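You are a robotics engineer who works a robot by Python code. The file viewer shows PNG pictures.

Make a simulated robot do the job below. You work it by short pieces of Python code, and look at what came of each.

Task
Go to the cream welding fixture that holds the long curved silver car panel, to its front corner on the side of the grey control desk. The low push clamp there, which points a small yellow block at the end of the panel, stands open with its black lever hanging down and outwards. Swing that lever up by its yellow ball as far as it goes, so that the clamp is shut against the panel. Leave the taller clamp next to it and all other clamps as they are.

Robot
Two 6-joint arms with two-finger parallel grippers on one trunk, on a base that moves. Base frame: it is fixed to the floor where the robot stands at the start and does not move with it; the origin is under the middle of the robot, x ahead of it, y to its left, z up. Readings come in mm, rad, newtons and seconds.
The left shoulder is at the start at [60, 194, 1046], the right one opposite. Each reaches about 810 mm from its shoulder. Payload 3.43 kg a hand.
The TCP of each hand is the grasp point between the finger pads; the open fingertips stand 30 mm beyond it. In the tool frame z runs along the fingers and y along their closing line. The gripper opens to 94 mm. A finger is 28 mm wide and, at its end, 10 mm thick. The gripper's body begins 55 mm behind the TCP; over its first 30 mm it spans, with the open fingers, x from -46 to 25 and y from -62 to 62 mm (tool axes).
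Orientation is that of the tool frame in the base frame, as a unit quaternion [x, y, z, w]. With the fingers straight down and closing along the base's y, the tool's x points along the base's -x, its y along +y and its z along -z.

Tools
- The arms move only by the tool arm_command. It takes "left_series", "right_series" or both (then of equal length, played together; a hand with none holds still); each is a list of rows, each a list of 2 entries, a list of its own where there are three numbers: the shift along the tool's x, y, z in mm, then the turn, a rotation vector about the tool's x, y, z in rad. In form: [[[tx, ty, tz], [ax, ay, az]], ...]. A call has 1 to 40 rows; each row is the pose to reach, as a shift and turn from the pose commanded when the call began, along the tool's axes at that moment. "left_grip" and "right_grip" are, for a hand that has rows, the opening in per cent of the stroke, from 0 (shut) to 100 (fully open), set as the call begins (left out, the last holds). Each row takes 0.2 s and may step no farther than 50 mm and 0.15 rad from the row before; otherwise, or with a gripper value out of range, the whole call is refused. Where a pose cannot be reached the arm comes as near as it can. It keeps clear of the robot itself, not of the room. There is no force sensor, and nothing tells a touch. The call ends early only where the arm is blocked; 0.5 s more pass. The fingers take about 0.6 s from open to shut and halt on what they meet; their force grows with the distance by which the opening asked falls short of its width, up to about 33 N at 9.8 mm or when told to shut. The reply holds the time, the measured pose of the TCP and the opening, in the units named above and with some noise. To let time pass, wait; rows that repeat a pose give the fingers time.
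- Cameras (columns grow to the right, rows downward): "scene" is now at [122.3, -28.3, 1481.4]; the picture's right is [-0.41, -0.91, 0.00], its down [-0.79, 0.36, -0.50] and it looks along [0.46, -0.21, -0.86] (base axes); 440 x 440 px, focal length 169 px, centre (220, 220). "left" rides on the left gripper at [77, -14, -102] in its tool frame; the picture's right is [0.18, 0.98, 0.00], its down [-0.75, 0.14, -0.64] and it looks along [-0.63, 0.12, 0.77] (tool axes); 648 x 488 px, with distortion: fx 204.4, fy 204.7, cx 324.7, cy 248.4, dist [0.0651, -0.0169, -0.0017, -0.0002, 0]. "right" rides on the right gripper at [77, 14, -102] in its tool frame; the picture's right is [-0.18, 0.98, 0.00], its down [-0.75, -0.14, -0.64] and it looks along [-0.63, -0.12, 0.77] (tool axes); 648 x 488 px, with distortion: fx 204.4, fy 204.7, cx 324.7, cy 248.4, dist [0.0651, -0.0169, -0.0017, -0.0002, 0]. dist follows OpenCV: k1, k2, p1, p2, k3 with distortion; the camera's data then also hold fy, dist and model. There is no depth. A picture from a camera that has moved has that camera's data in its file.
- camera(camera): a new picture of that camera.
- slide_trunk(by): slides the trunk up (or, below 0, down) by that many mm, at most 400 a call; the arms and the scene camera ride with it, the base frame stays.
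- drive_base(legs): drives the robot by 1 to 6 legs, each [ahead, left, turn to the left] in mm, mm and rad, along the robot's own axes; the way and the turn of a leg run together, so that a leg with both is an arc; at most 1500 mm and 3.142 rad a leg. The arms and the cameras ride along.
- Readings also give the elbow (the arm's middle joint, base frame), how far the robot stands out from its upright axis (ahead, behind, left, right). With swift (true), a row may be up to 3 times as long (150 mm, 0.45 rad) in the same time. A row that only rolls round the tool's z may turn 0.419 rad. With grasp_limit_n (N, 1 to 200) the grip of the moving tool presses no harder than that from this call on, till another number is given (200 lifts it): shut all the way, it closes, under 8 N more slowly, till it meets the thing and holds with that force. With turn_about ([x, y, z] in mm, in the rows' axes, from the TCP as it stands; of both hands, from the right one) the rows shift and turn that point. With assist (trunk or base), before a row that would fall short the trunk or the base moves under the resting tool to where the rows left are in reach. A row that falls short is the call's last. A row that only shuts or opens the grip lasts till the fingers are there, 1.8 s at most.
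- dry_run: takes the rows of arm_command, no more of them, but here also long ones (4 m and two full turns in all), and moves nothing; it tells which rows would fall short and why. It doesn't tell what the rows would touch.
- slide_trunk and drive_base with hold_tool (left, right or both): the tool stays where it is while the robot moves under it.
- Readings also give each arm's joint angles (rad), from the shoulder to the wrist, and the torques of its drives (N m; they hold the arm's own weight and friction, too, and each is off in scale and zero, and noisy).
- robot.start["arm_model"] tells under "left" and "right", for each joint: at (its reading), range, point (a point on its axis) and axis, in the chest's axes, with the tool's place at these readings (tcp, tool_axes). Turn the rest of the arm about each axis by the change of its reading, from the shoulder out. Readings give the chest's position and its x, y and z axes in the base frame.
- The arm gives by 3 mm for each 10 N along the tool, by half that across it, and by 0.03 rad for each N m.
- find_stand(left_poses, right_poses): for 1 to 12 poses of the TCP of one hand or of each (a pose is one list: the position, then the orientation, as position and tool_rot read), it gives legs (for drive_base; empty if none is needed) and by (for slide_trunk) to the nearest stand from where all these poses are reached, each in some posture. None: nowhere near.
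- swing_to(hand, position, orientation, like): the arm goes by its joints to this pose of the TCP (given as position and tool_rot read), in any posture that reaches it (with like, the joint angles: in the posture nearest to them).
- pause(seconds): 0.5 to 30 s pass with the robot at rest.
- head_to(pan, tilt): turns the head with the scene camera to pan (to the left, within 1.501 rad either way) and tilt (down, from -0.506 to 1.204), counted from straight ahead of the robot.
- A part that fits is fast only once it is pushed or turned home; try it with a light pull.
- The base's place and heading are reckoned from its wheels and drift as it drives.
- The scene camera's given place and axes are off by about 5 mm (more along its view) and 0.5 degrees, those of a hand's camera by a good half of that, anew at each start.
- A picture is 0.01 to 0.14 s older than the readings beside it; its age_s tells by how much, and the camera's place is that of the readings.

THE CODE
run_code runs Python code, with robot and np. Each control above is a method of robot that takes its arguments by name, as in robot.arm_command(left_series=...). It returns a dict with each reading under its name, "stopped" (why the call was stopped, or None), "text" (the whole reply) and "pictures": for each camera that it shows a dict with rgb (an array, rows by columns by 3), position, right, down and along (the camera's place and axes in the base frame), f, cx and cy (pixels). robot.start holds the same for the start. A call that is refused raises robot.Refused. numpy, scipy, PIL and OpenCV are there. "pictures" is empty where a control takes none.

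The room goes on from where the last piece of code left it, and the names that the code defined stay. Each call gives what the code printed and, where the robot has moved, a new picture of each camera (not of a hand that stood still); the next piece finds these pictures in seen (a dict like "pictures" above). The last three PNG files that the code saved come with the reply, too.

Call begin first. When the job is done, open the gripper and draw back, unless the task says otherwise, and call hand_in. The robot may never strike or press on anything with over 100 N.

Request:
begin()

```text
The code runs in /workdir/runs/start0.
t: 0.0
left_position: [326.8, 57.5, 1177.3]
left_tool_rot: [0.0, 1.0, 0.0, 0.0]
left_opening: 93.8
left_joint angles: [-0.74, 0.145, 0.0, 1.689, -0.257, 1.548, 0.777]
left_joint torques: [-2.22, -5.57, -0.04, -5.22, 0.02, 0.0, 0.0]
left_elbow: [120.0, 251.5, 1355.8]
right_position: [392.6, -229.3, 1130.3]
right_tool_rot: [0.0, 1.0, 0.0, 0.0]
right_opening: 94.1
right_joint angles: [-0.195, 0.073, 0.0, 1.735, -0.347, 1.415, 0.264]
right_joint torques: [-2.62, -6.62, -0.52, -5.41, 0.02, 0.03, 0.0]
right_elbow: [117.7, -292.9, 1346.2]
trunk travel left (down, up): [-475.0, 115.0]
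robot x, y, heading: [-0.6, 0.8, 0.003]
stands out: [439.0, 308.0, 355.0, 358.0]
chest position: [0.6, 0.2, 1046.1]
chest axes: [[1.0, 0.0, 0.0002], [0.0, 1.0, 0.0], [-0.0002, 0.0, 1.0]]
head pan, tilt: [-0.426, 1.045]
at 0 s; pictures: scene, right, left
```

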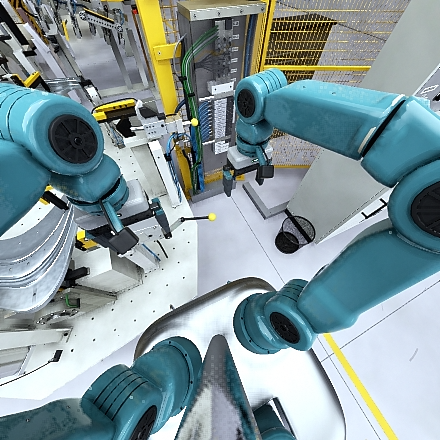

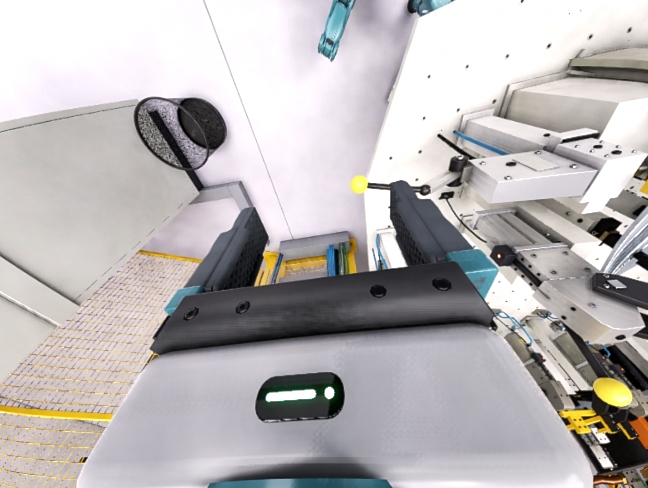

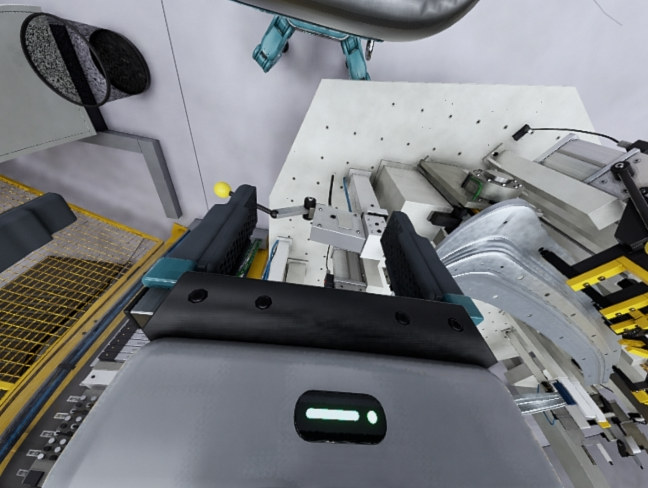

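```python
import numpy as np, cv2
from PIL import Image
s=robot.start
print({k:v for k,v in s.items() if k not in('pictures','text')})
for c,p in s['pictures'].items():
    print(c,{k:v for k,v in p.items() if k!='rgb'})
def save(p,name,box=None,sc=2):
    im=Image.fromarray(p['rgb'])
    if box: im=im.crop(box)
    im=im.resize((int(im.width*sc),int(im.height*sc)),Image.LANCZOS); im.save(name)
save(s['pictures']['scene'],'a.png',(0,60,260,320),4)
save(s['pictures']['right'],'b.png',(330,80,648,420),3)
save(s['pictures']['left'],'c.png',(190,100,648,400),2.5)
```

```text
{'stopped': None, 't': 0.0, 'left_position': [326.8, 57.5, 1177.3], 'left_tool_rot': [0.0, 1.0, 0.0, 0.0], 'left_opening': 93.8, 'left_joint angles': [-0.74, 0.145, 0.0, 1.689, -0.257, 1.548, 0.777], 'left_joint torques': [-2.22, -5.57, -0.04, -5.22, 0.02, 0.0, 0.0], 'left_elbow': [120.0, 251.5, 1355.8], 'right_position': [392.6, -229.3, 1130.3], 'right_tool_rot': [0.0, 1.0, 0.0, 0.0], 'right_opening': 94.1, 'right_joint angles': [-0.195, 0.073, 0.0, 1.735, -0.347, 1.415, 0.264], 'right_joint torques': [-2.62, -6.62, -0.52, -5.41, 0.02, 0.03, 0.0], 'right_elbow': [117.7, -292.9, 1346.2], 'trunk travel left (down, up)': [-475.0, 115.0], 'robot x, y, heading': [-0.6, 0.8, 0.003], 'stands out': [439.0, 308.0, 355.0, 358.0], 'chest position': [0.6, 0.2, 1046.1], 'chest axes': [[1.0, 0.0, 0.0002], [0.0, 1.0, 0.0], [-0.0002, 0.0, 1.0]], 'head pan, tilt': [-0.426, 1.045], 'arm_model': {'left': {'at': [-0.73915, 0.14521, 0.0, 1.69, -0.25604, 1.54828, 0.7765], 'range': [[-2.25147, 2.25147], [-1.46608, 2.05949], [0.0, 0.0], [0.03491, 2.56563], [-2.86234, 2.86234], [-2.00713, 2.00713], [-3.00197, 3.00197]], 'point': [[60.1, 140.8, -146.8], [60.1, 194.4, 0.0], [70.4, 218.0, 92.0], [119.9, 249.6, 310.0], [190.9, 192.3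, 341.8], [327.3, 58.3, 337.5], [327.3, 58.3, 267.5]], 'axis': [[0.0001, 0.3429, 0.9394], [0.6737, 0.6942, -0.2535], [0.0, 0.0, 0.0], [0.6737, 0.6942, -0.2535], [-0.7133, 0.7005, 0.0227], [0.7007, 0.7135, -0.0003], [0.0003, 0.0001, 1.0]], 'slides': [False, False, False, False, False, False, False], 'tcp': [327.3, 58.3, 132.5], 'tool_axes': [[-1.0, -0.0001, 0.0003], [-0.0001, 1.0, -0.0001], [-0.0003, -0.0001, -1.0]]}, 'right': {'at': [-0.19513, 0.07278, 0.0, 1.73451, -0.34732, 1.41459, 0.26389], 'range': [[-2.25147, 2.25147], [-1.46608, 2.05949], [0.0, 0.0], [0.03491, 2.56563], [-2.86234, 2.86234], [-2.00713, 2.00713], [-3.00197, 3.00197]], 'point': [[60.1, -140.8, -146.8], [60.1, -194.4, 0.0], [67.0, -225.8, 90.0], [117.1, -291.9, 299.9], [211.1, -278.9, 318.4], [393.6, -229.6, 288.7], [393.5, -229.6, 218.7]], 'axis': [[-0.0001, 0.3429, -0.9394], [-0.1939, 0.9215, 0.3364], [0.0, 0.0, 0.0], [-0.1939, 0.9215, 0.3364], [0.9537, 0.2575, -0.1555], [-0.2606, 0.9654, 0.0002], [-0.0001, 0.0002, -1.0]], 'slides': [False, False, False, False, False, False, False], 'tcp': [393.5, -229.6, 83.7], 'tool_axes': [[-1.0, 0.0003, 0.0001], [0.0003, 1.0, 0.0002], [-0.0001, 0.0002, -1.0]]}}}
scene {'position': array([ 122.3,  -28.3, 1481.4]), 'right': array([-0.4133, -0.9106,  0.    ]), 'down': array([-0.7876,  0.3575, -0.5018]), 'along': array([ 0.457 , -0.2074, -0.865 ]), 'f': 169.0, 'cx': 220.0, 'cy': 220.0, 'age_s': 0.026}
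right {'position': array([ 315.9, -215. , 1232.2]), 'right': array([ 1.834e-01,  9.831e-01, -1.000e-04]), 'down': array([ 0.7539, -0.1407,  0.6417]), 'along': array([ 0.6308, -0.1177, -0.767 ]), 'f': 204.4, 'cx': 324.7, 'cy': 248.4, 'fy': 204.7, 'dist': array([ 0.0651, -0.0169, -0.0017, -0.0002,  0.    ]), 'model': 'radial', 'age_s': 0.037}
left {'position': array([ 248.4,   42.5, 1281.3]), 'right': array([-1.840e-01,  9.829e-01,  4.000e-04]), 'down': array([0.7538, 0.1408, 0.6419]), 'along': array([ 0.6308,  0.1184, -0.7668]), 'f': 204.4, 'cx': 324.7, 'cy': 248.4, 'fy': 204.7, 'dist': array([ 0.0651, -0.0169, -0.0017, -0.0002,  0.    ]), 'model': 'radial', 'age_s': 0.03}
at 0 s; pictures: a.png, b.png, c.png
```

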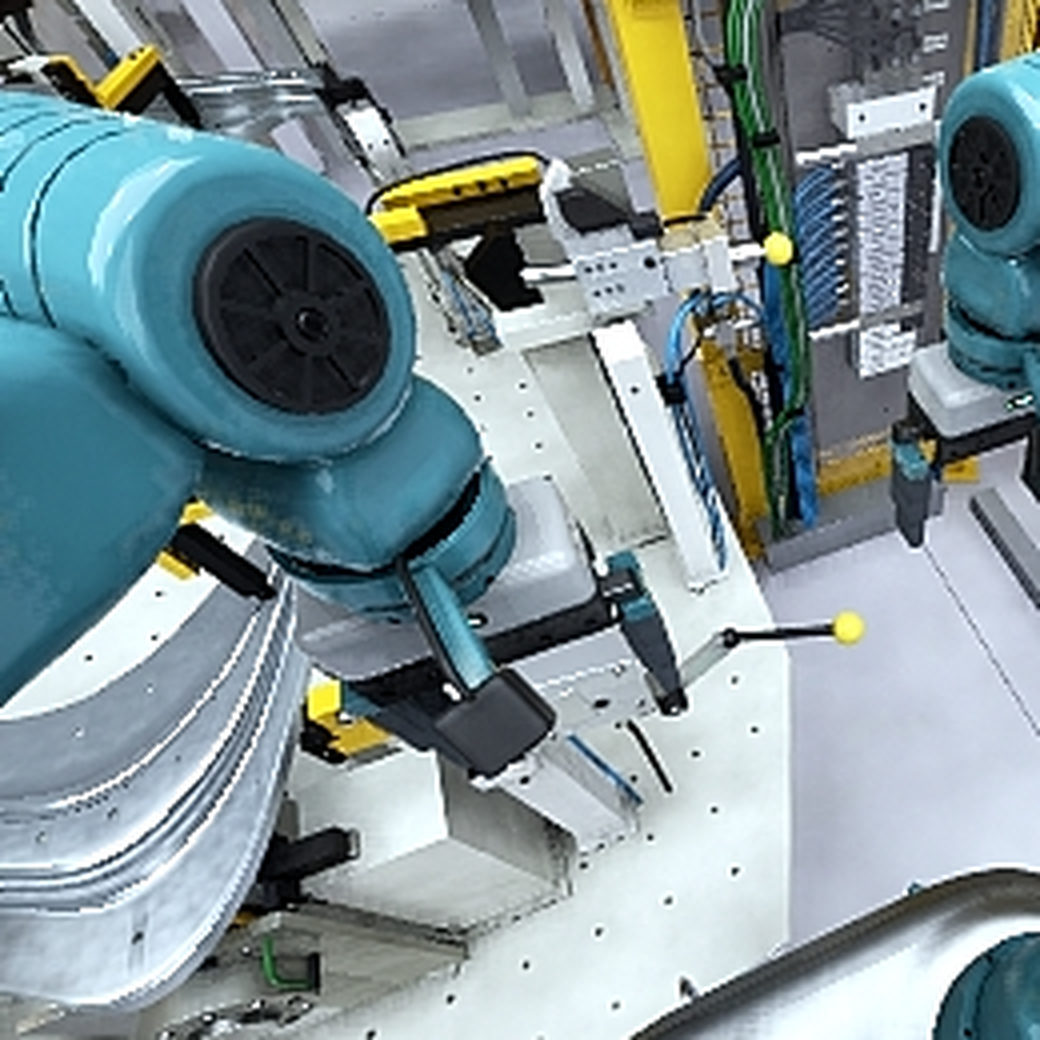

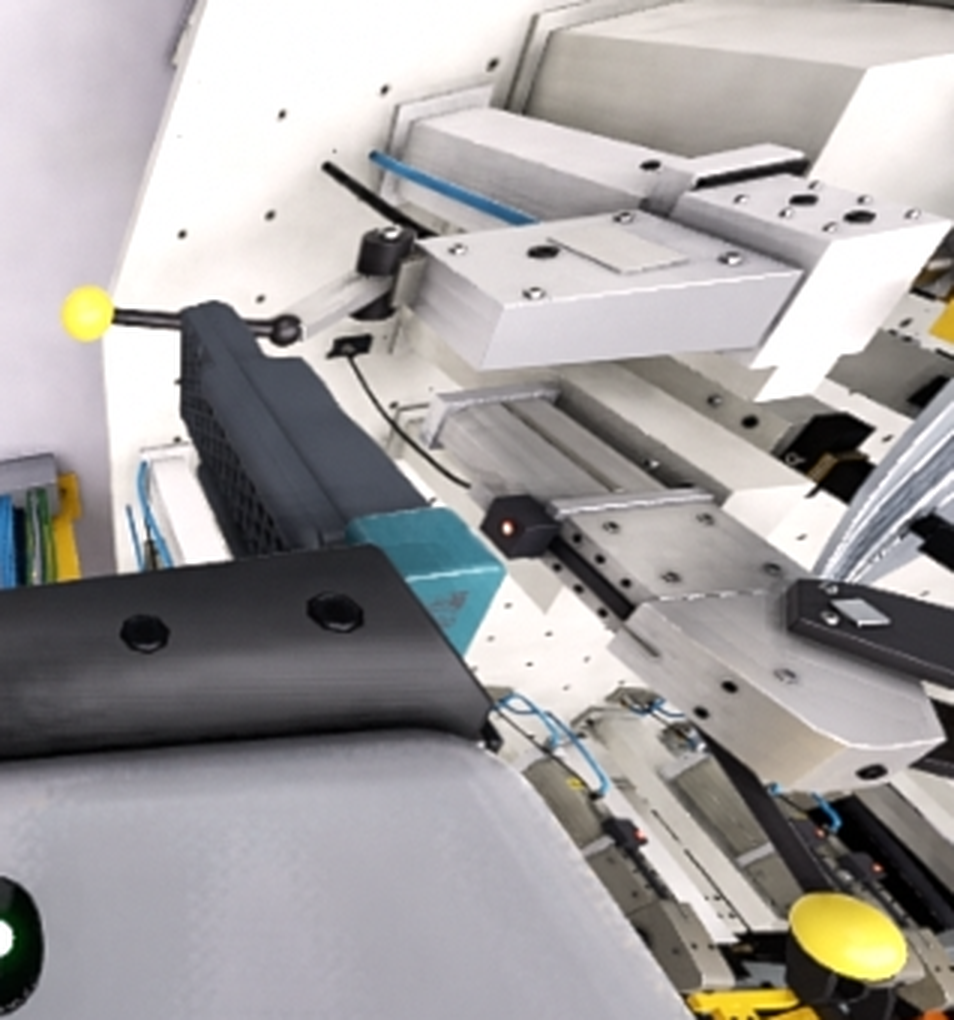

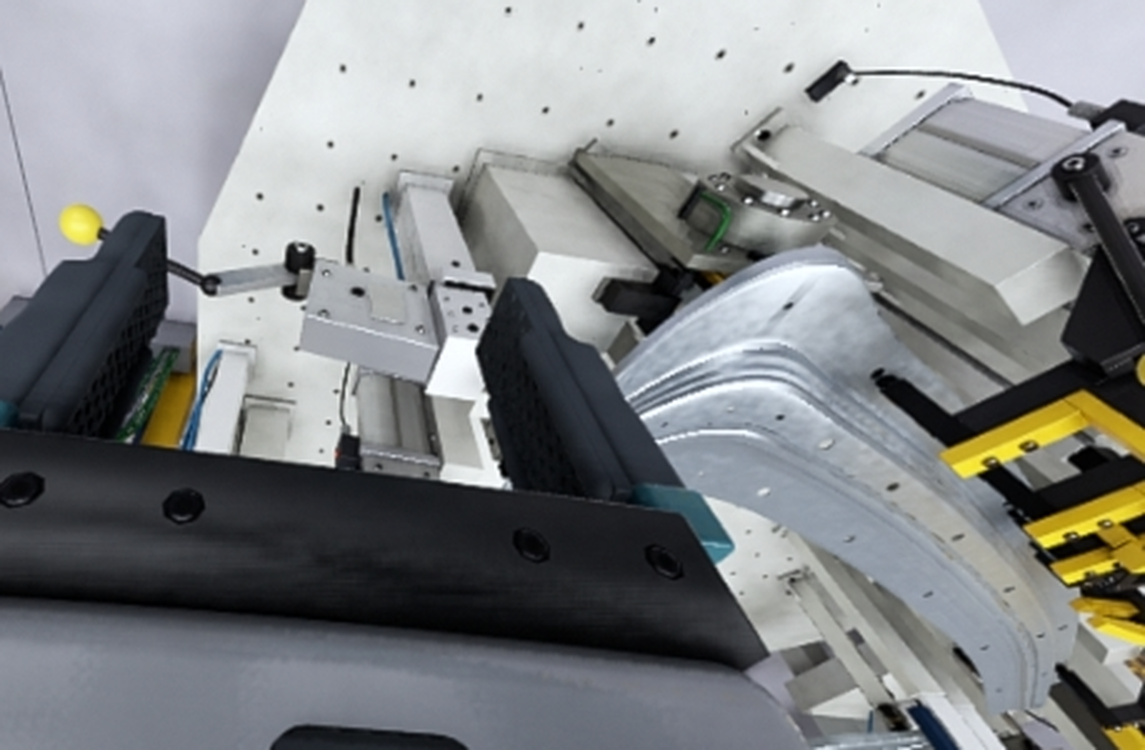

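```python
from scipy.spatial.transform import Rotation as R
def ray(p,u,v):
    if 'dist' in p:
        K=np.array([[p['f'],0,p['cx']],[0,p['fy'],p['cy']],[0,0,1]])
        x,y=cv2.undistortPointsIter(np.array([[[u,v]]],float),K,np.array(p['dist'],float),None,None,(3,100,1e-9))[0,0]
    else: x,y=(u-p['cx'])/p['f'],(v-p['cy'])/p['f']
    d=p['right']*x+p['down']*y+p['along']
    return np.array(p['position'],float),d/np.linalg.norm(d)
def proj(p,X):
    d=np.array(X,float)-p['position']; c=np.array([d@p['right'],d@p['down'],d@p['along']])
    if 'dist' in p:
        K=np.array([[p['f'],0,p['cx']],[0,p['fy'],p['cy']],[0,0,1]])
        return cv2.projectPoints(c[None],np.zeros(3),np.zeros(3),K,np.array(p['dist'],float))[0][0,0]
    return np.array([p['cx']+p['f']*c[0]/c[2],p['cy']+p['f']*c[1]/c[2]])
def tri(obs):
    A=np.zeros((3,3));b=np.zeros(3);rs=[]
    for p,u,v in obs:
        o,d=ray(p,u,v);M=np.eye(3)-np.outer(d,d);A+=M;b+=M@o;rs.append((o,M))
    X=np.linalg.solve(A,b)
    return X.round(1),[round(float(np.linalg.norm(M@(X-o))),1) for o,M in rs]
P0=s['pictures']
S,Rr,L=P0['scene'],P0['right'],P0['left']
print('ball',tri([(S,849/4-.5,60+628/4-.5),(Rr,330+88/3-.5,80+313/3-.5),(L,190+80/2.5-.5,100+224/2.5-.5)]))
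print('bend',tri([(S,730/4-.5,60+637/4-.5),(Rr,330+286/3-.5,80+329/3-.5),(L,190+209/2.5-.5,100+285/2.5-.5)]))
print('pivot end',tri([(S,675/4-.5,60+708/4-.5),(Rr,330+390/3-.5,80+235/3-.5),(L,190+299/2.5-.5,100+247/2.5-.5)]))
print('tall ball',tri([(S,778/4-.5,60+249/4-.5),(Rr,330+848/3-.5,80+937/3-.5)]))
```

```text
ball (array([ 517.7, -170.7,  783.6]), [7.6, 5.0, 2.6])
bend (array([545.5, -36.8, 811.9]), [8.6, 5.6, 3.2])
pivot end (array([516.4,  50.8, 753.5]), [9.7, 5.0, 4.7])
tall ball (array([ 467.4, -119.2, 1234. ]), [40.6, 40.6])
at 0 s; pictures: none, as the robot has not moved
```

```python
ims=[]
for pan,tilt in [(0.9,0.6),(0.2,0.35),(-0.7,0.4),(0.0,0.95)]:
    r=robot.head_to(pan=pan,tilt=tilt)
    p=r['pictures'].get('scene') or robot.camera(camera='scene')['pictures']['scene']
    ims.append(p)
im=np.vstack([np.hstack([ims[0]['rgb'],ims[1]['rgb']]),np.hstack([ims[2]['rgb'],ims[3]['rgb']])])
Image.fromarray(im).resize((1600,1600),Image.LANCZOS).save('a.png')
print(r['text'])
```

```text
t: 6.4
left_position: [327.1, 57.5, 1177.2]
left_tool_rot: [0.0, 1.0, 0.0, 0.0]
left_opening: 93.8
left_joint angles: [-0.74, 0.145, 0.0, 1.689, -0.257, 1.548, 0.777]
left_joint torques: [-2.26, -5.68, -0.13, -5.1, 0.01, 0.0, 0.0]
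left_elbow: [120.0, 251.5, 1355.8]
right_position: [392.8, -229.2, 1130.2]
right_tool_rot: [0.0, 1.0, 0.0, 0.0]
right_opening: 94.1
right_joint angles: [-0.195, 0.073, 0.0, 1.735, -0.347, 1.415, 0.264]
right_joint torques: [-2.56, -6.72, -0.57, -5.53, 0.02, 0.02, 0.0]
right_elbow: [117.7, -292.9, 1346.2]
trunk travel left (down, up): [-475.0, 115.0]
robot x, y, heading: [-0.6, 0.8, 0.003]
stands out: [439.0, 308.0, 355.0, 358.0]
chest position: [0.7, 0.2, 1046.1]
chest axes: [[1.0, 0.0, 0.0], [0.0, 1.0, 0.0], [0.0, 0.0, 1.0]]
head pan, tilt: [-0.002, 0.949]
at 6 s; pictures: scene, a.png
```

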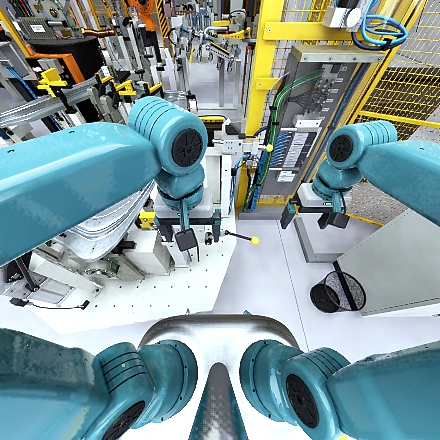

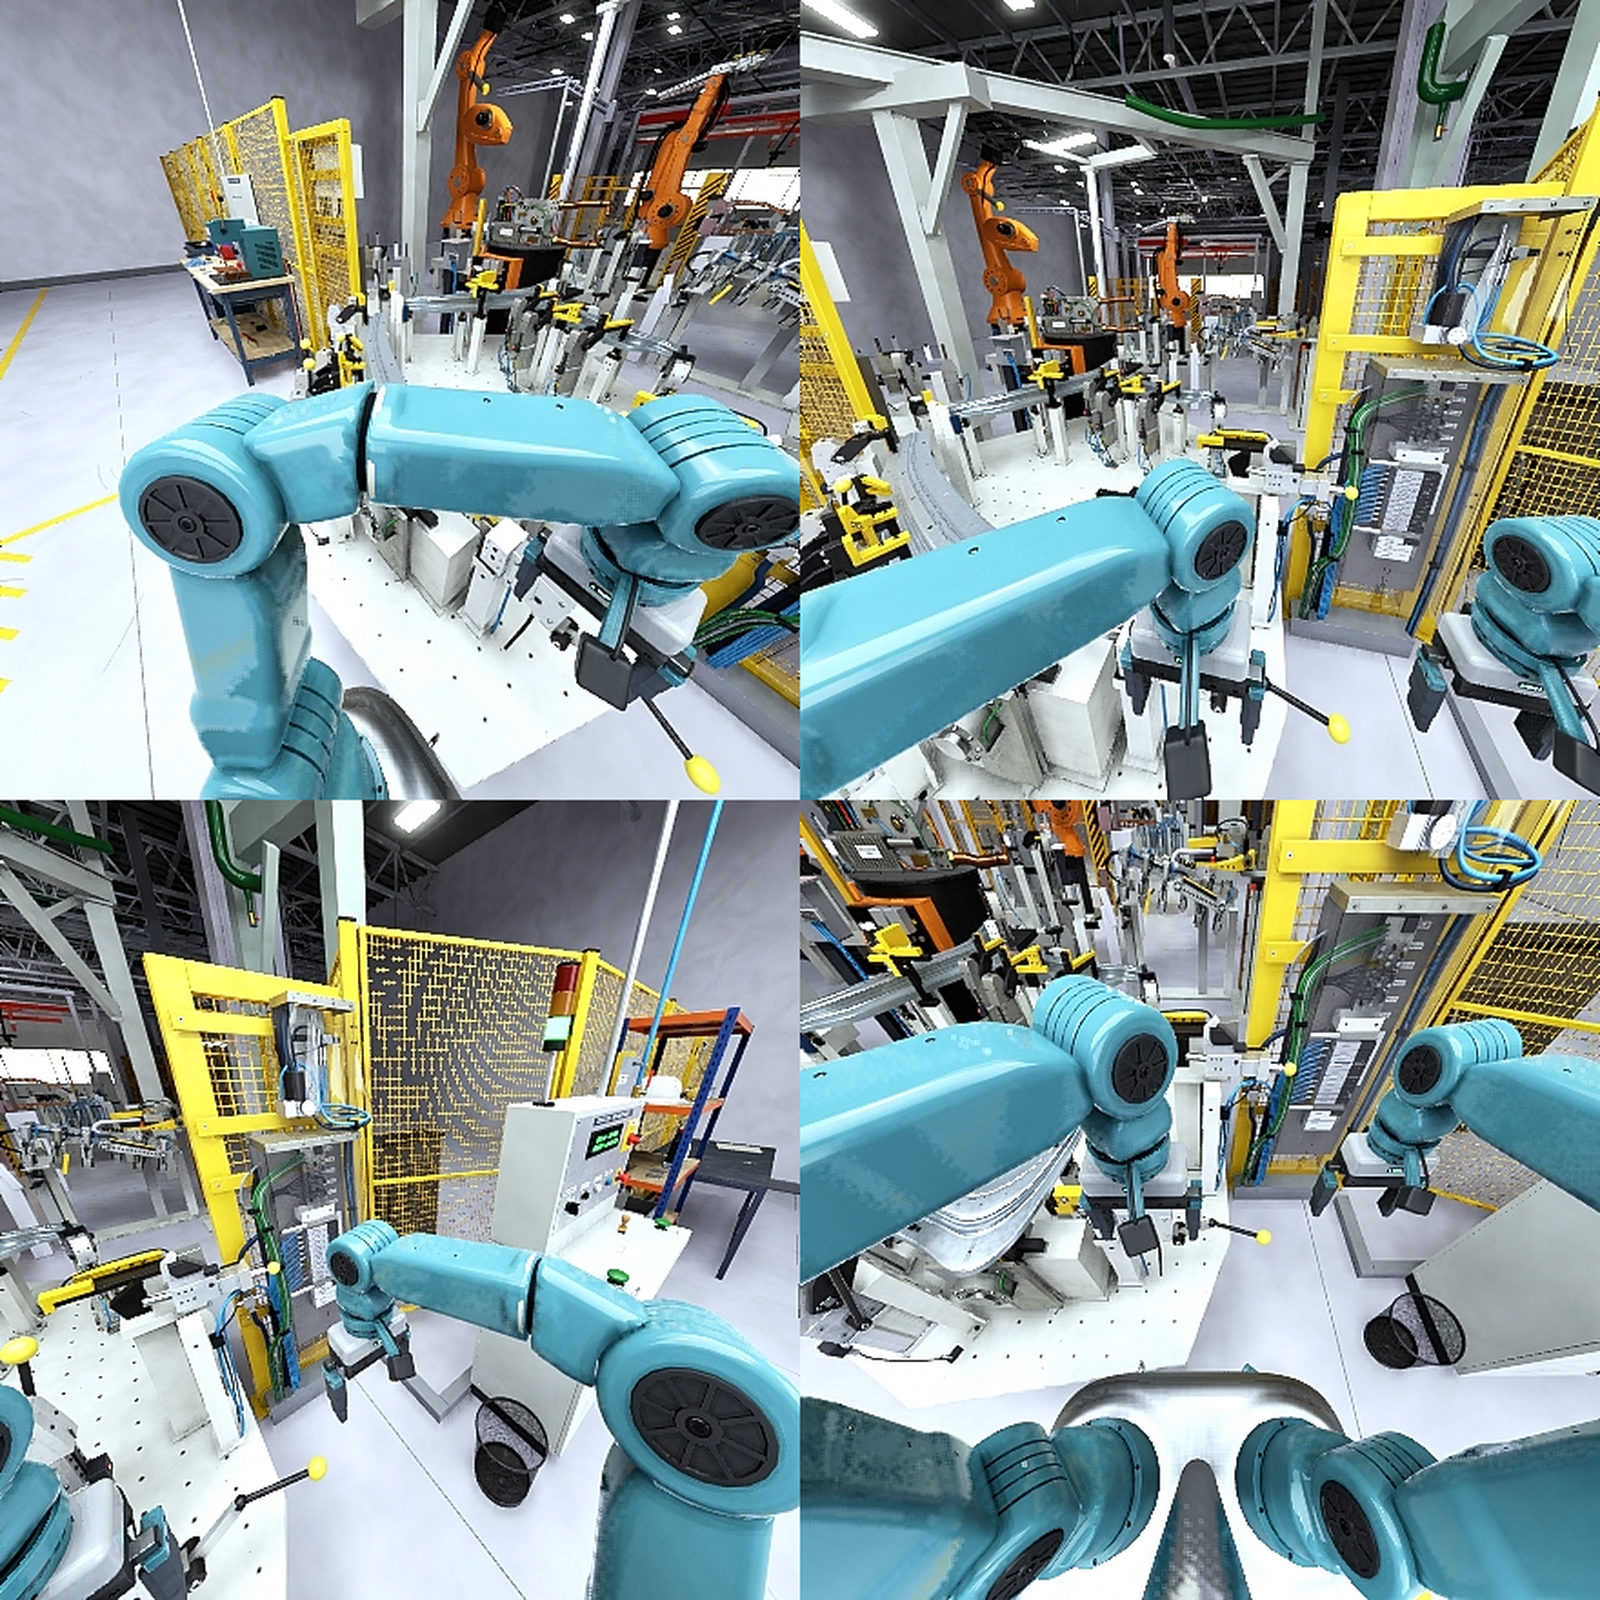

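```python
k=880/1600
print('tall ball',tri([(ims[2],20*k,1350*k-440),(Rr,330+848/3-.5,80+937/3-.5)]))
print('far ball',tri([(ims[2],273*k,1268*k-440),(S,778/4-.5,60+249/4-.5),(ims[1],1352*k-440,493*k)]))
last=r
def upd(r):
    global last
    last=r; return r
def pose(h,r=None):
    r=r or last
    return np.array(r[h+'_position'],float),R.from_quat(r[h+'_tool_rot'])
cmd={h:pose(h,s) for h in('left','right')}
def rows_to(h,targets,step=30,ast=0.1,base=None):
    p0,R0=base or cmd[h]
    rows=[];pp,Rp=p0,R0
    for p,Rt in targets:
        p=np.array(p,float)
        rv=(Rp.inv()*Rt).as_rotvec()
        n=int(max(1,np.ceil(np.linalg.norm(p-pp)/step),np.ceil(np.linalg.norm(rv)/ast)))
        for i in range(1,n+1):
            pi=pp+(p-pp)*i/n;Ri=Rp*R.from_rotvec(rv*i/n)
            rows.append([R0.inv().apply(pi-p0).tolist(),(R0.inv()*Ri).as_rotvec().tolist()])
        pp,Rp=p,Rt
    return rows
def brief(r,h):
    print(h,r[h+'_position'],r[h+'_tool_rot'],'open',r[h+'_opening'],'stopped',r['stopped'],'\n  q',r[h+'_joint angles'],'tq',r[h+'_joint torques'],'elbow',r[h+'_elbow'],'chest',r['chest position'])
def move(h,targets,step=30,ast=0.1,grip=None,**kw):
    rows=rows_to(h,targets,step,ast)
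    a={h+'_series':rows}
    if grip is not None:a[h+'_grip']=grip
    r=upd(robot.arm_command(**a,**kw))
    pm,Rm=pose(h,r)
    if r['stopped'] is None: cmd[h]=(np.array(targets[-1][0],float),targets[-1][1])
    else: cmd[h]=(pm,Rm); print(r['text'])
    brief(r,h)
    print('  err',(pm-targets[-1][0]).round(1),(targets[-1][1].inv()*Rm).as_rotvec().round(3))
    return r
def dry(h,targets,step=30,ast=0.1):
    r=robot.dry_run(**{h+'_series':rows_to(h,targets,step,ast)}); print(r['text']); return r
DOWN=R.from_quat([0,1,0,0])
dry('left',[([230,330,1200],DOWN)])
```

```text
tall ball (array([ 815.5,  179.3, 1111.3]), [3.3, 3.3])
far ball (array([ 993.2, -272.6,  970.9]), [1.8, 0.7, 2.2])
every row is in reach
at 6 s; pictures: scene
```

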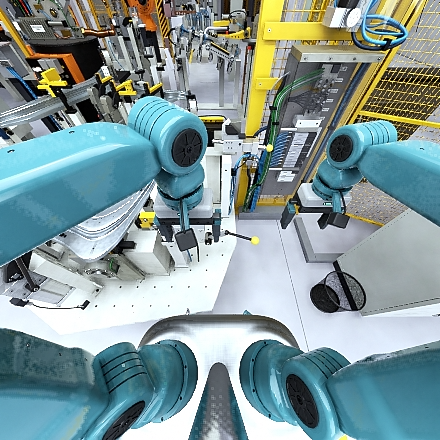

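```python
r=move('left',[([230,330,1230],DOWN)],step=35)
p=robot.camera(camera='scene')['pictures']['scene']; S1=p
save(p,'a.png',(90,110,290,310),5)
```

```text
left [229.9, 330.3, 1231.4] [0.0, 1.0, -0.002, 0.0] open 93.8 stopped None 
  q [-0.03, -0.403, 0.0, 1.71, -0.36, 1.829, -0.065] tq [-0.83, -0.71, -0.06, -4.73, -0.07, 0.02, 0.05] elbow [-35.1, 299.2, 1331.7] chest [1.1, -0.1, 1046.1]
  err [-0.1  0.3  1.4] [0.004 0.    0.   ]
at 9 s; pictures: scene, left, a.png
```

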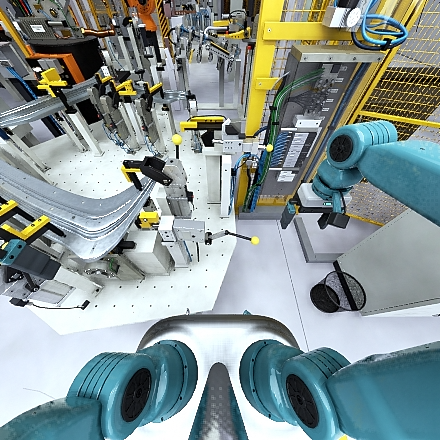

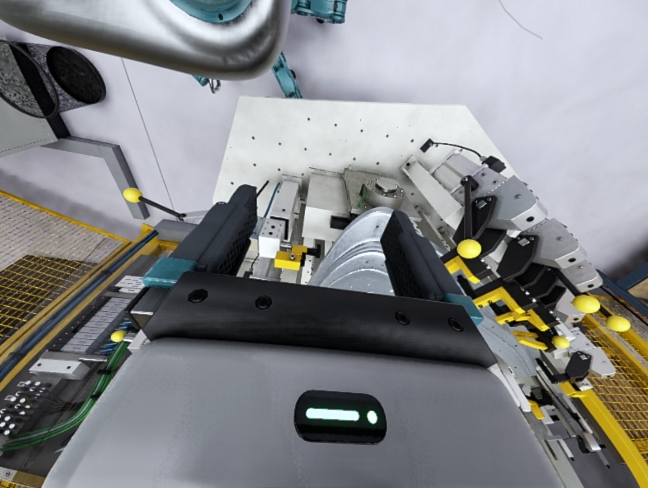

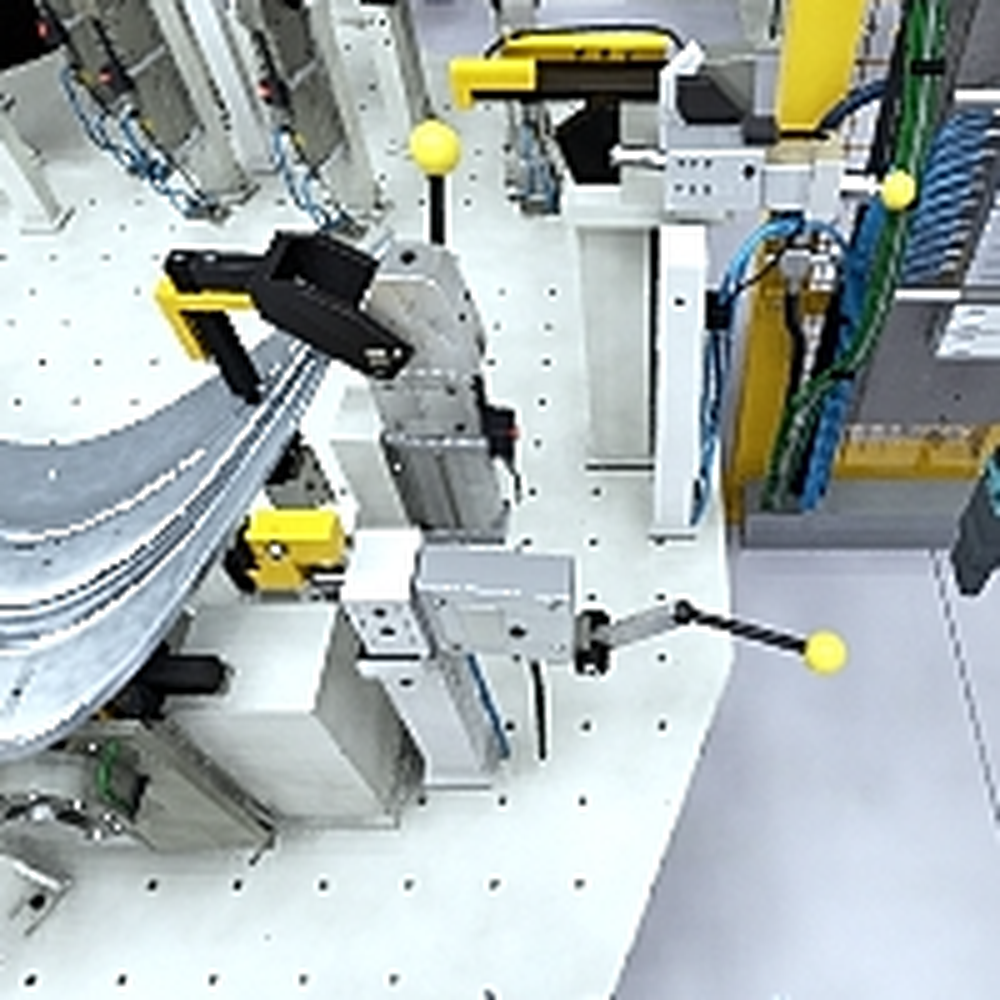

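```python
def ori(z,y):
    z=np.array(z,float);z/=np.linalg.norm(z);y=np.array(y,float);y-=z*(y@z);y/=np.linalg.norm(y)
    return R.from_matrix(np.c_[np.cross(y,z),y,z])
RA=ori([0.4,0.1,-1],[0,1,0])
T=[([420,-60,980],RA)]
dry('right',T)
r=move('right',T,step=30)
VA=robot.camera(camera='right')['pictures']['right']
save(VA,'a.png',(150,20,600,300),3)
```

```text
every row is in reach
right [423.4, -59.9, 980.7] [-0.007, 0.981, 0.047, 0.19] open 94.1 stopped None 
  q [-0.483, 0.332, 0.0, 2.215, -0.86, 0.517, 1.147] tq [-3.08, -8.02, -0.48, -4.91, -0.16, -0.23, 0.01] elbow [182.1, -234.1, 1339.7] chest [0.5, -0.0, 1046.8]
  err [3.4 0.1 0.7] [-0.002 -0.002  0.004]
at 12 s; pictures: scene, right, a.png
```

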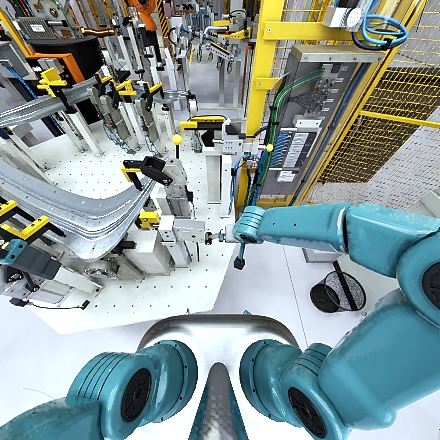

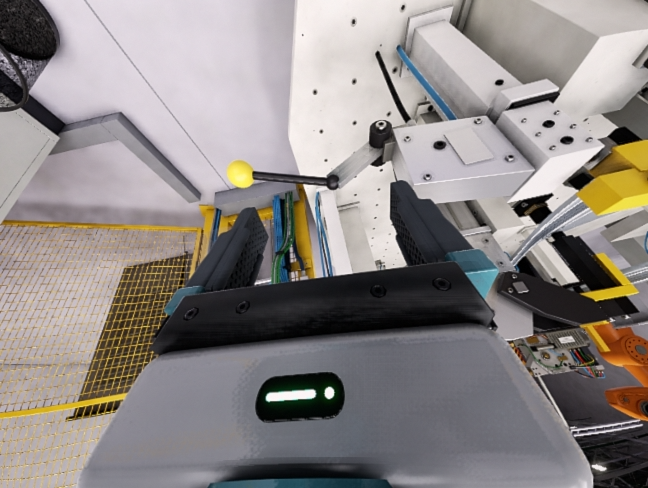

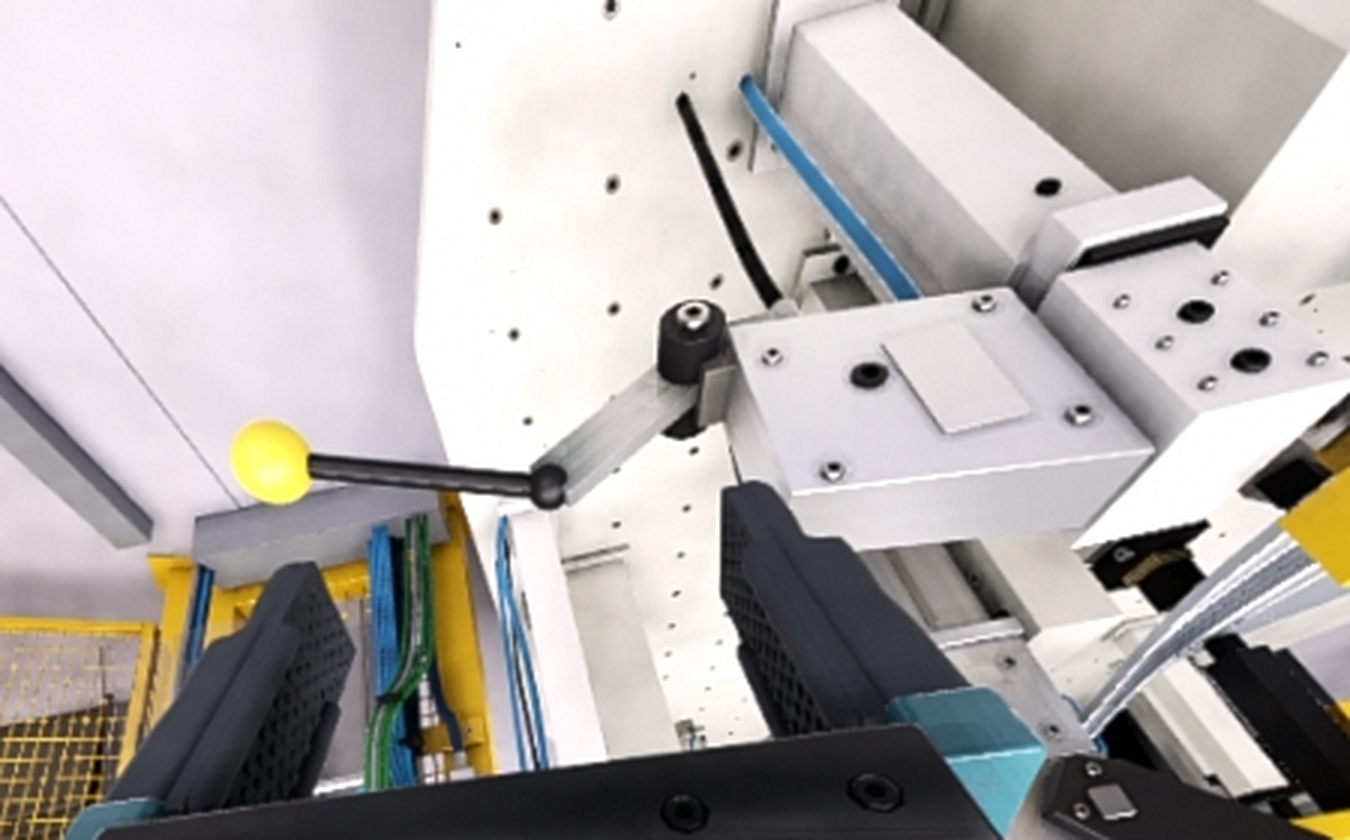

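```python
RB=ori([-0.05,0.15,-1],[0,1,0])
T=[([560,-80,980],RB)]
dry('right',T)
r=move('right',T,step=30)
VB=robot.camera(camera='right')['pictures']['right']
save(VB,'a.png',(150,20,600,300),3)
RC=ori([0.05,0.45,-1],[0,1,0])
T=[([500,-210,950],RC)]
dry('right',T)
r=move('right',T,step=30)
VC=robot.camera(camera='right')['pictures']['right']
save(VC,'b.png',(100,0,550,280),3)
```

```text
every row is in reach
right [561.2, -80.4, 982.7] [0.002, 0.997, 0.076, -0.026] open 94.1 stopped None 
  q [-0.241, 0.827, 0.0, 1.185, -0.192, 1.236, 0.326] tq [-5.82, -15.51, -0.58, -5.05, 0.12, -0.07, 0.04] elbow [309.4, -202.4, 1247.4] chest [-0.2, -0.3, 1046.9]
  err [ 1.2 -0.4  2.7] [-0.003  0.002  0.   ]
every row is in reach
right [501.6, -211.7, 948.8] [-0.006, 0.977, 0.21, 0.027] open 94.1 stopped None 
  q [0.147, 0.522, 0.0, 1.686, 0.105, 0.899, -0.232] tq [-4.67, -13.41, -0.56, -4.6, 0.32, 0.14, 0.03] elbow [248.8, -309.1, 1278.2] chest [0.1, -0.5, 1046.9]
  err [ 1.6 -1.7 -1.2] [-0.001 -0.005 -0.003]
at 15 s; pictures: scene, right, a.png, b.png
```

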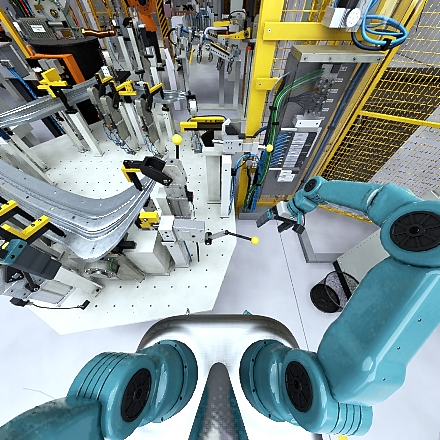

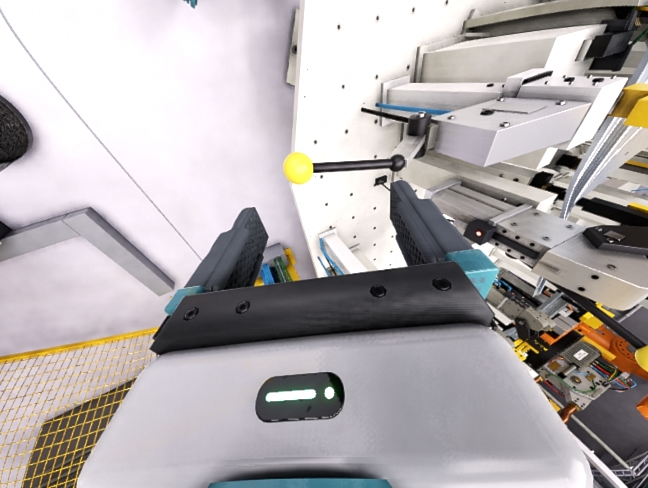

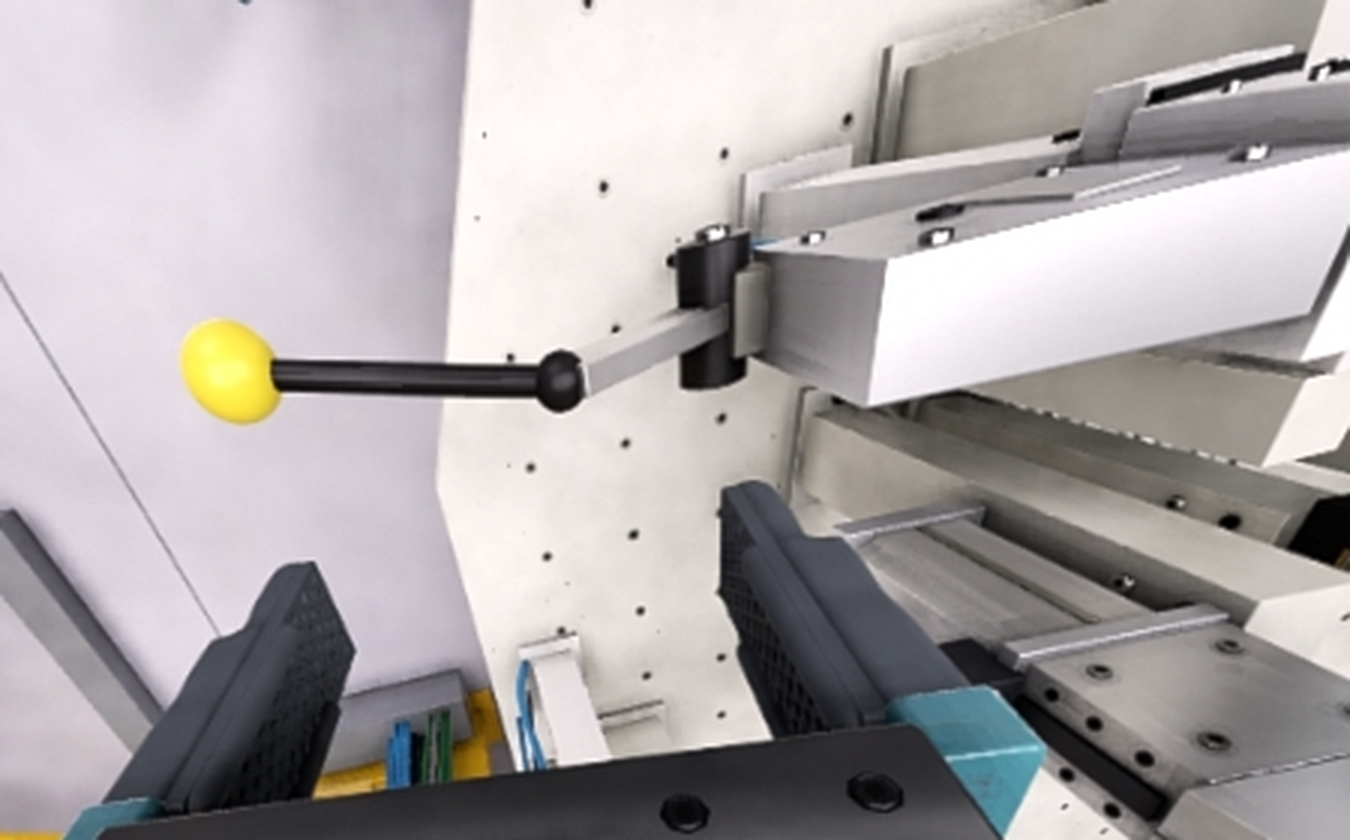

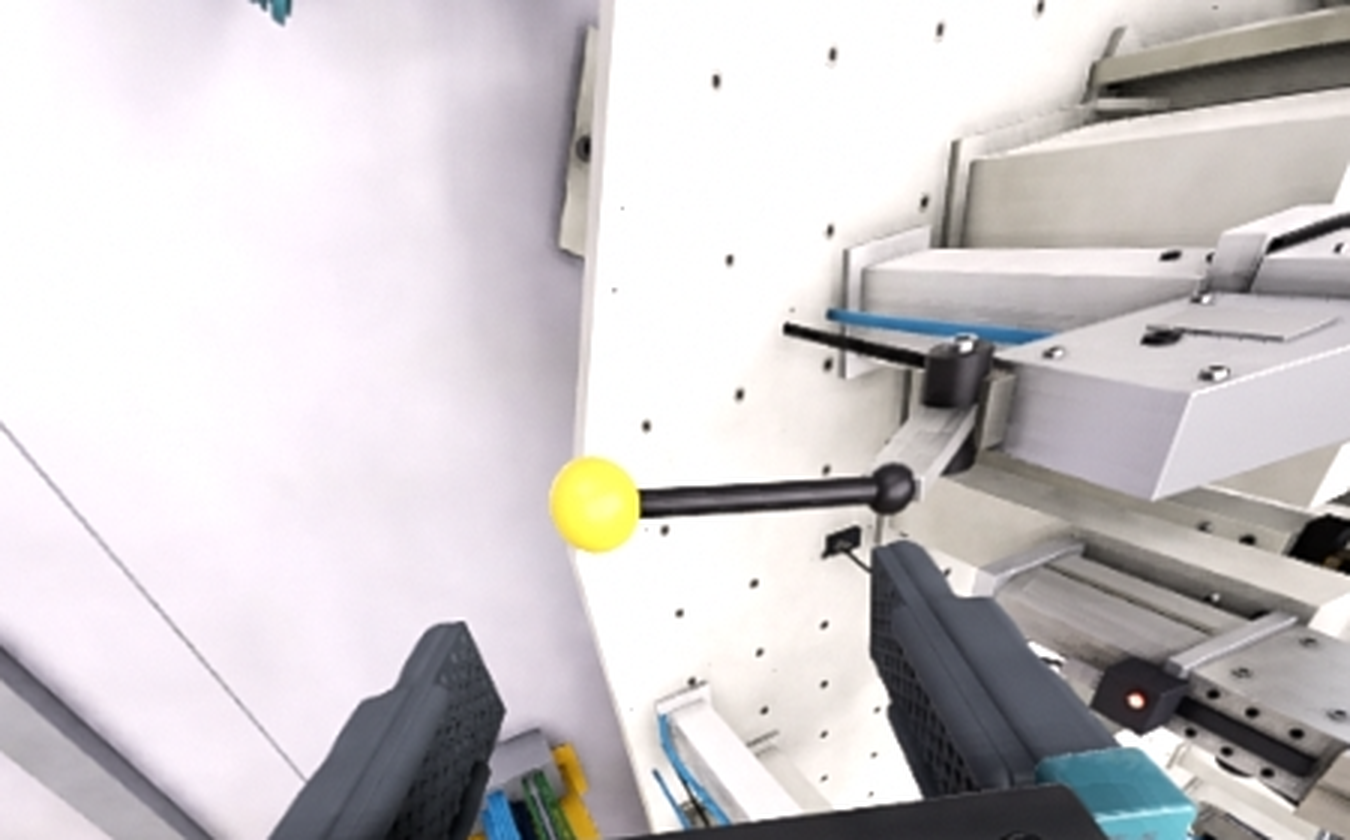

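```python
a=lambda u,v:(VA,150+u/3-.5,20+v/3-.5)
b=lambda u,v:(VB,150+u/3-.5,20+v/3-.5)
c=lambda u,v:(VC,100+u/3-.5,v/3-.5)
pts={
'ball':[a(271,461),b(232,371),c(596,504)],
'bend':[a(547,486),b(562,381),c(893,489)],
'hubscrew':[a(692,315),b(713,233),c(965,343)],
's1':[a(771,356),b(813,238),c(1053,353)],
's2':[a(832,469),b(937,236),c(1214,373)],
's3':[a(984,302),b(1050,171),c(1203,298)],
's4':[a(1078,413),b(1256,152)],
'cornerTopNear':[a(792,493),b(885,260),c(1191,392)],
'cornerTopFar':[b(868,405),c(1153,499)],
'cornerTopNear2':[a(1152,450)],
'hubfar':[a(682,428),b(713,383)],
}
for k_,o in pts.items():
    if len(o)>1: print(k_,tri(o))
for V in(VA,VB,VC):print(V['position'],V['age_s'])
X=tri(pts['ball'])[0]
for V,d in((VA,81/3),(VC,93/3)):
    print('dia',np.dot(X-V['position'],V['along'])*d/204.4)
```

```text
ball (array([ 519.5, -172. ,  774.6]), [0.6, 0.6, 0.1])
bend (array([546.6, -36.6, 805. ]), [1.7, 1.3, 0.5])
hubscrew (array([514.7,  50.5, 747.7]), [1.4, 1.1, 0.5])
s1 (array([524. ,  81.5, 777.5]), [1.2, 1.5, 0.7])
s2 (array([523.8,  80.9, 856.7]), [1.3, 1.5, 0.5])
s3 (array([523.1, 178.8, 779.7]), [1.4, 1.6, 0.6])
s4 (array([524. , 178.5, 859.1]), [2.3, 2.3])
cornerTopNear (array([525.4,  61.9, 862.4]), [0.7, 0.9, 1.0])
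cornerTopFar (array([569.8,  65.5, 860.6]), [0.1, 0.1])
hubfar (array([576. ,  48.9, 752.9]), [0.6, 0.6])
[ 314.3  -54.2 1045.9] 0.041
[ 490.5  -80.3 1088.9] 0.03
[ 419.2 -239.4 1044.2] 0.036
dia 41.80296002935421
dia 41.43983845401174
at 15 s; pictures: none, as the robot has not moved
```

```python
PIV=np.array([519.5,50.0,749.0]); B0=np.array([519.5,-172,774.6])
def rotx(deg): return R.from_rotvec([-np.radians(deg),0,0])
def ballat(deg): return PIV+rotx(deg).apply(B0-PIV)
e0=42
RG=ori([0,np.cos(np.radians(e0)),-np.sin(np.radians(e0))],[-1,0,0])
def Rat(deg): return rotx(min(deg,55))*RG
print(RG.as_matrix().round(2), [ballat(d).round() for d in (0,30,60,90)])
pre=B0-90*RG.apply([0,0,1])
T=[([510,-240,900],ori([0,0.6,-0.8],[-1,0,0])),(pre,RG)]
print(len(rows_to('right',T,40,0.12)))
dry('right',T,40,0.12)
T2=T+[(B0,RG)]+[(ballat(d),Rat(d)) for d in range(15,106,15)]
dry('right',T2,100,0.3)
```

```text
[[ 0.   -1.    0.  ]
 [-0.67  0.    0.74]
 [-0.74  0.   -0.67]] [array([ 520., -172.,  775.]), array([ 520., -129.,  882.]), array([520., -39., 954.]), array([520.,  76., 971.])]
15
every row is in reach
right hand would fall short: row 14, 15 (row 14: the arm would meet the robot's body; short by 7.0 mm and 0.0 rad; no clear posture reaches the last pose from here; it does with the base 71.0 mm ahead and 71.0 to the left; it does with the tool turned by [0.524, 0.0, 0.0] rad about the base axes; with assist the robot looks for a place from which the rows are in reach)
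at 15 s; pictures: scene
```

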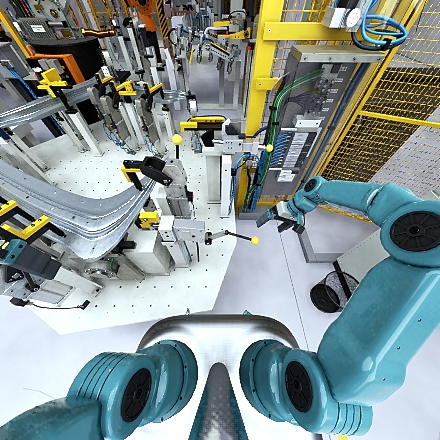

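```python
def Rat(deg): return rotx(min(deg,30))*RG
T2=T+[(B0,RG)]+[(ballat(d),Rat(d)) for d in range(15,106,15)]
dry('right',T2,100,0.3)
r=move('right',T,step=30,ast=0.12,grip=80)
VD=robot.camera(camera='right')['pictures']['right']
print(proj(VD,B0))
save(VD,'a.png',(100,0,550,280),3)
```

```text
every row is in reach
right [520.4, -238.8, 834.9] [0.647, -0.644, -0.287, -0.289] open 75.0 stopped None 
  q [0.429, 0.932, 0.0, 1.381, 0.501, 1.101, -2.297] tq [-5.19, -16.48, -0.51, -3.58, 0.63, 0.47, 0.04] elbow [312.2, -356.6, 1155.5] chest [0.0, 0.1, 1046.9]
  err [0.9 0.1 0.1] [ 0.001 -0.002 -0.005]
[327.29582545 182.82218925]
at 19 s; pictures: scene, right, a.png
```

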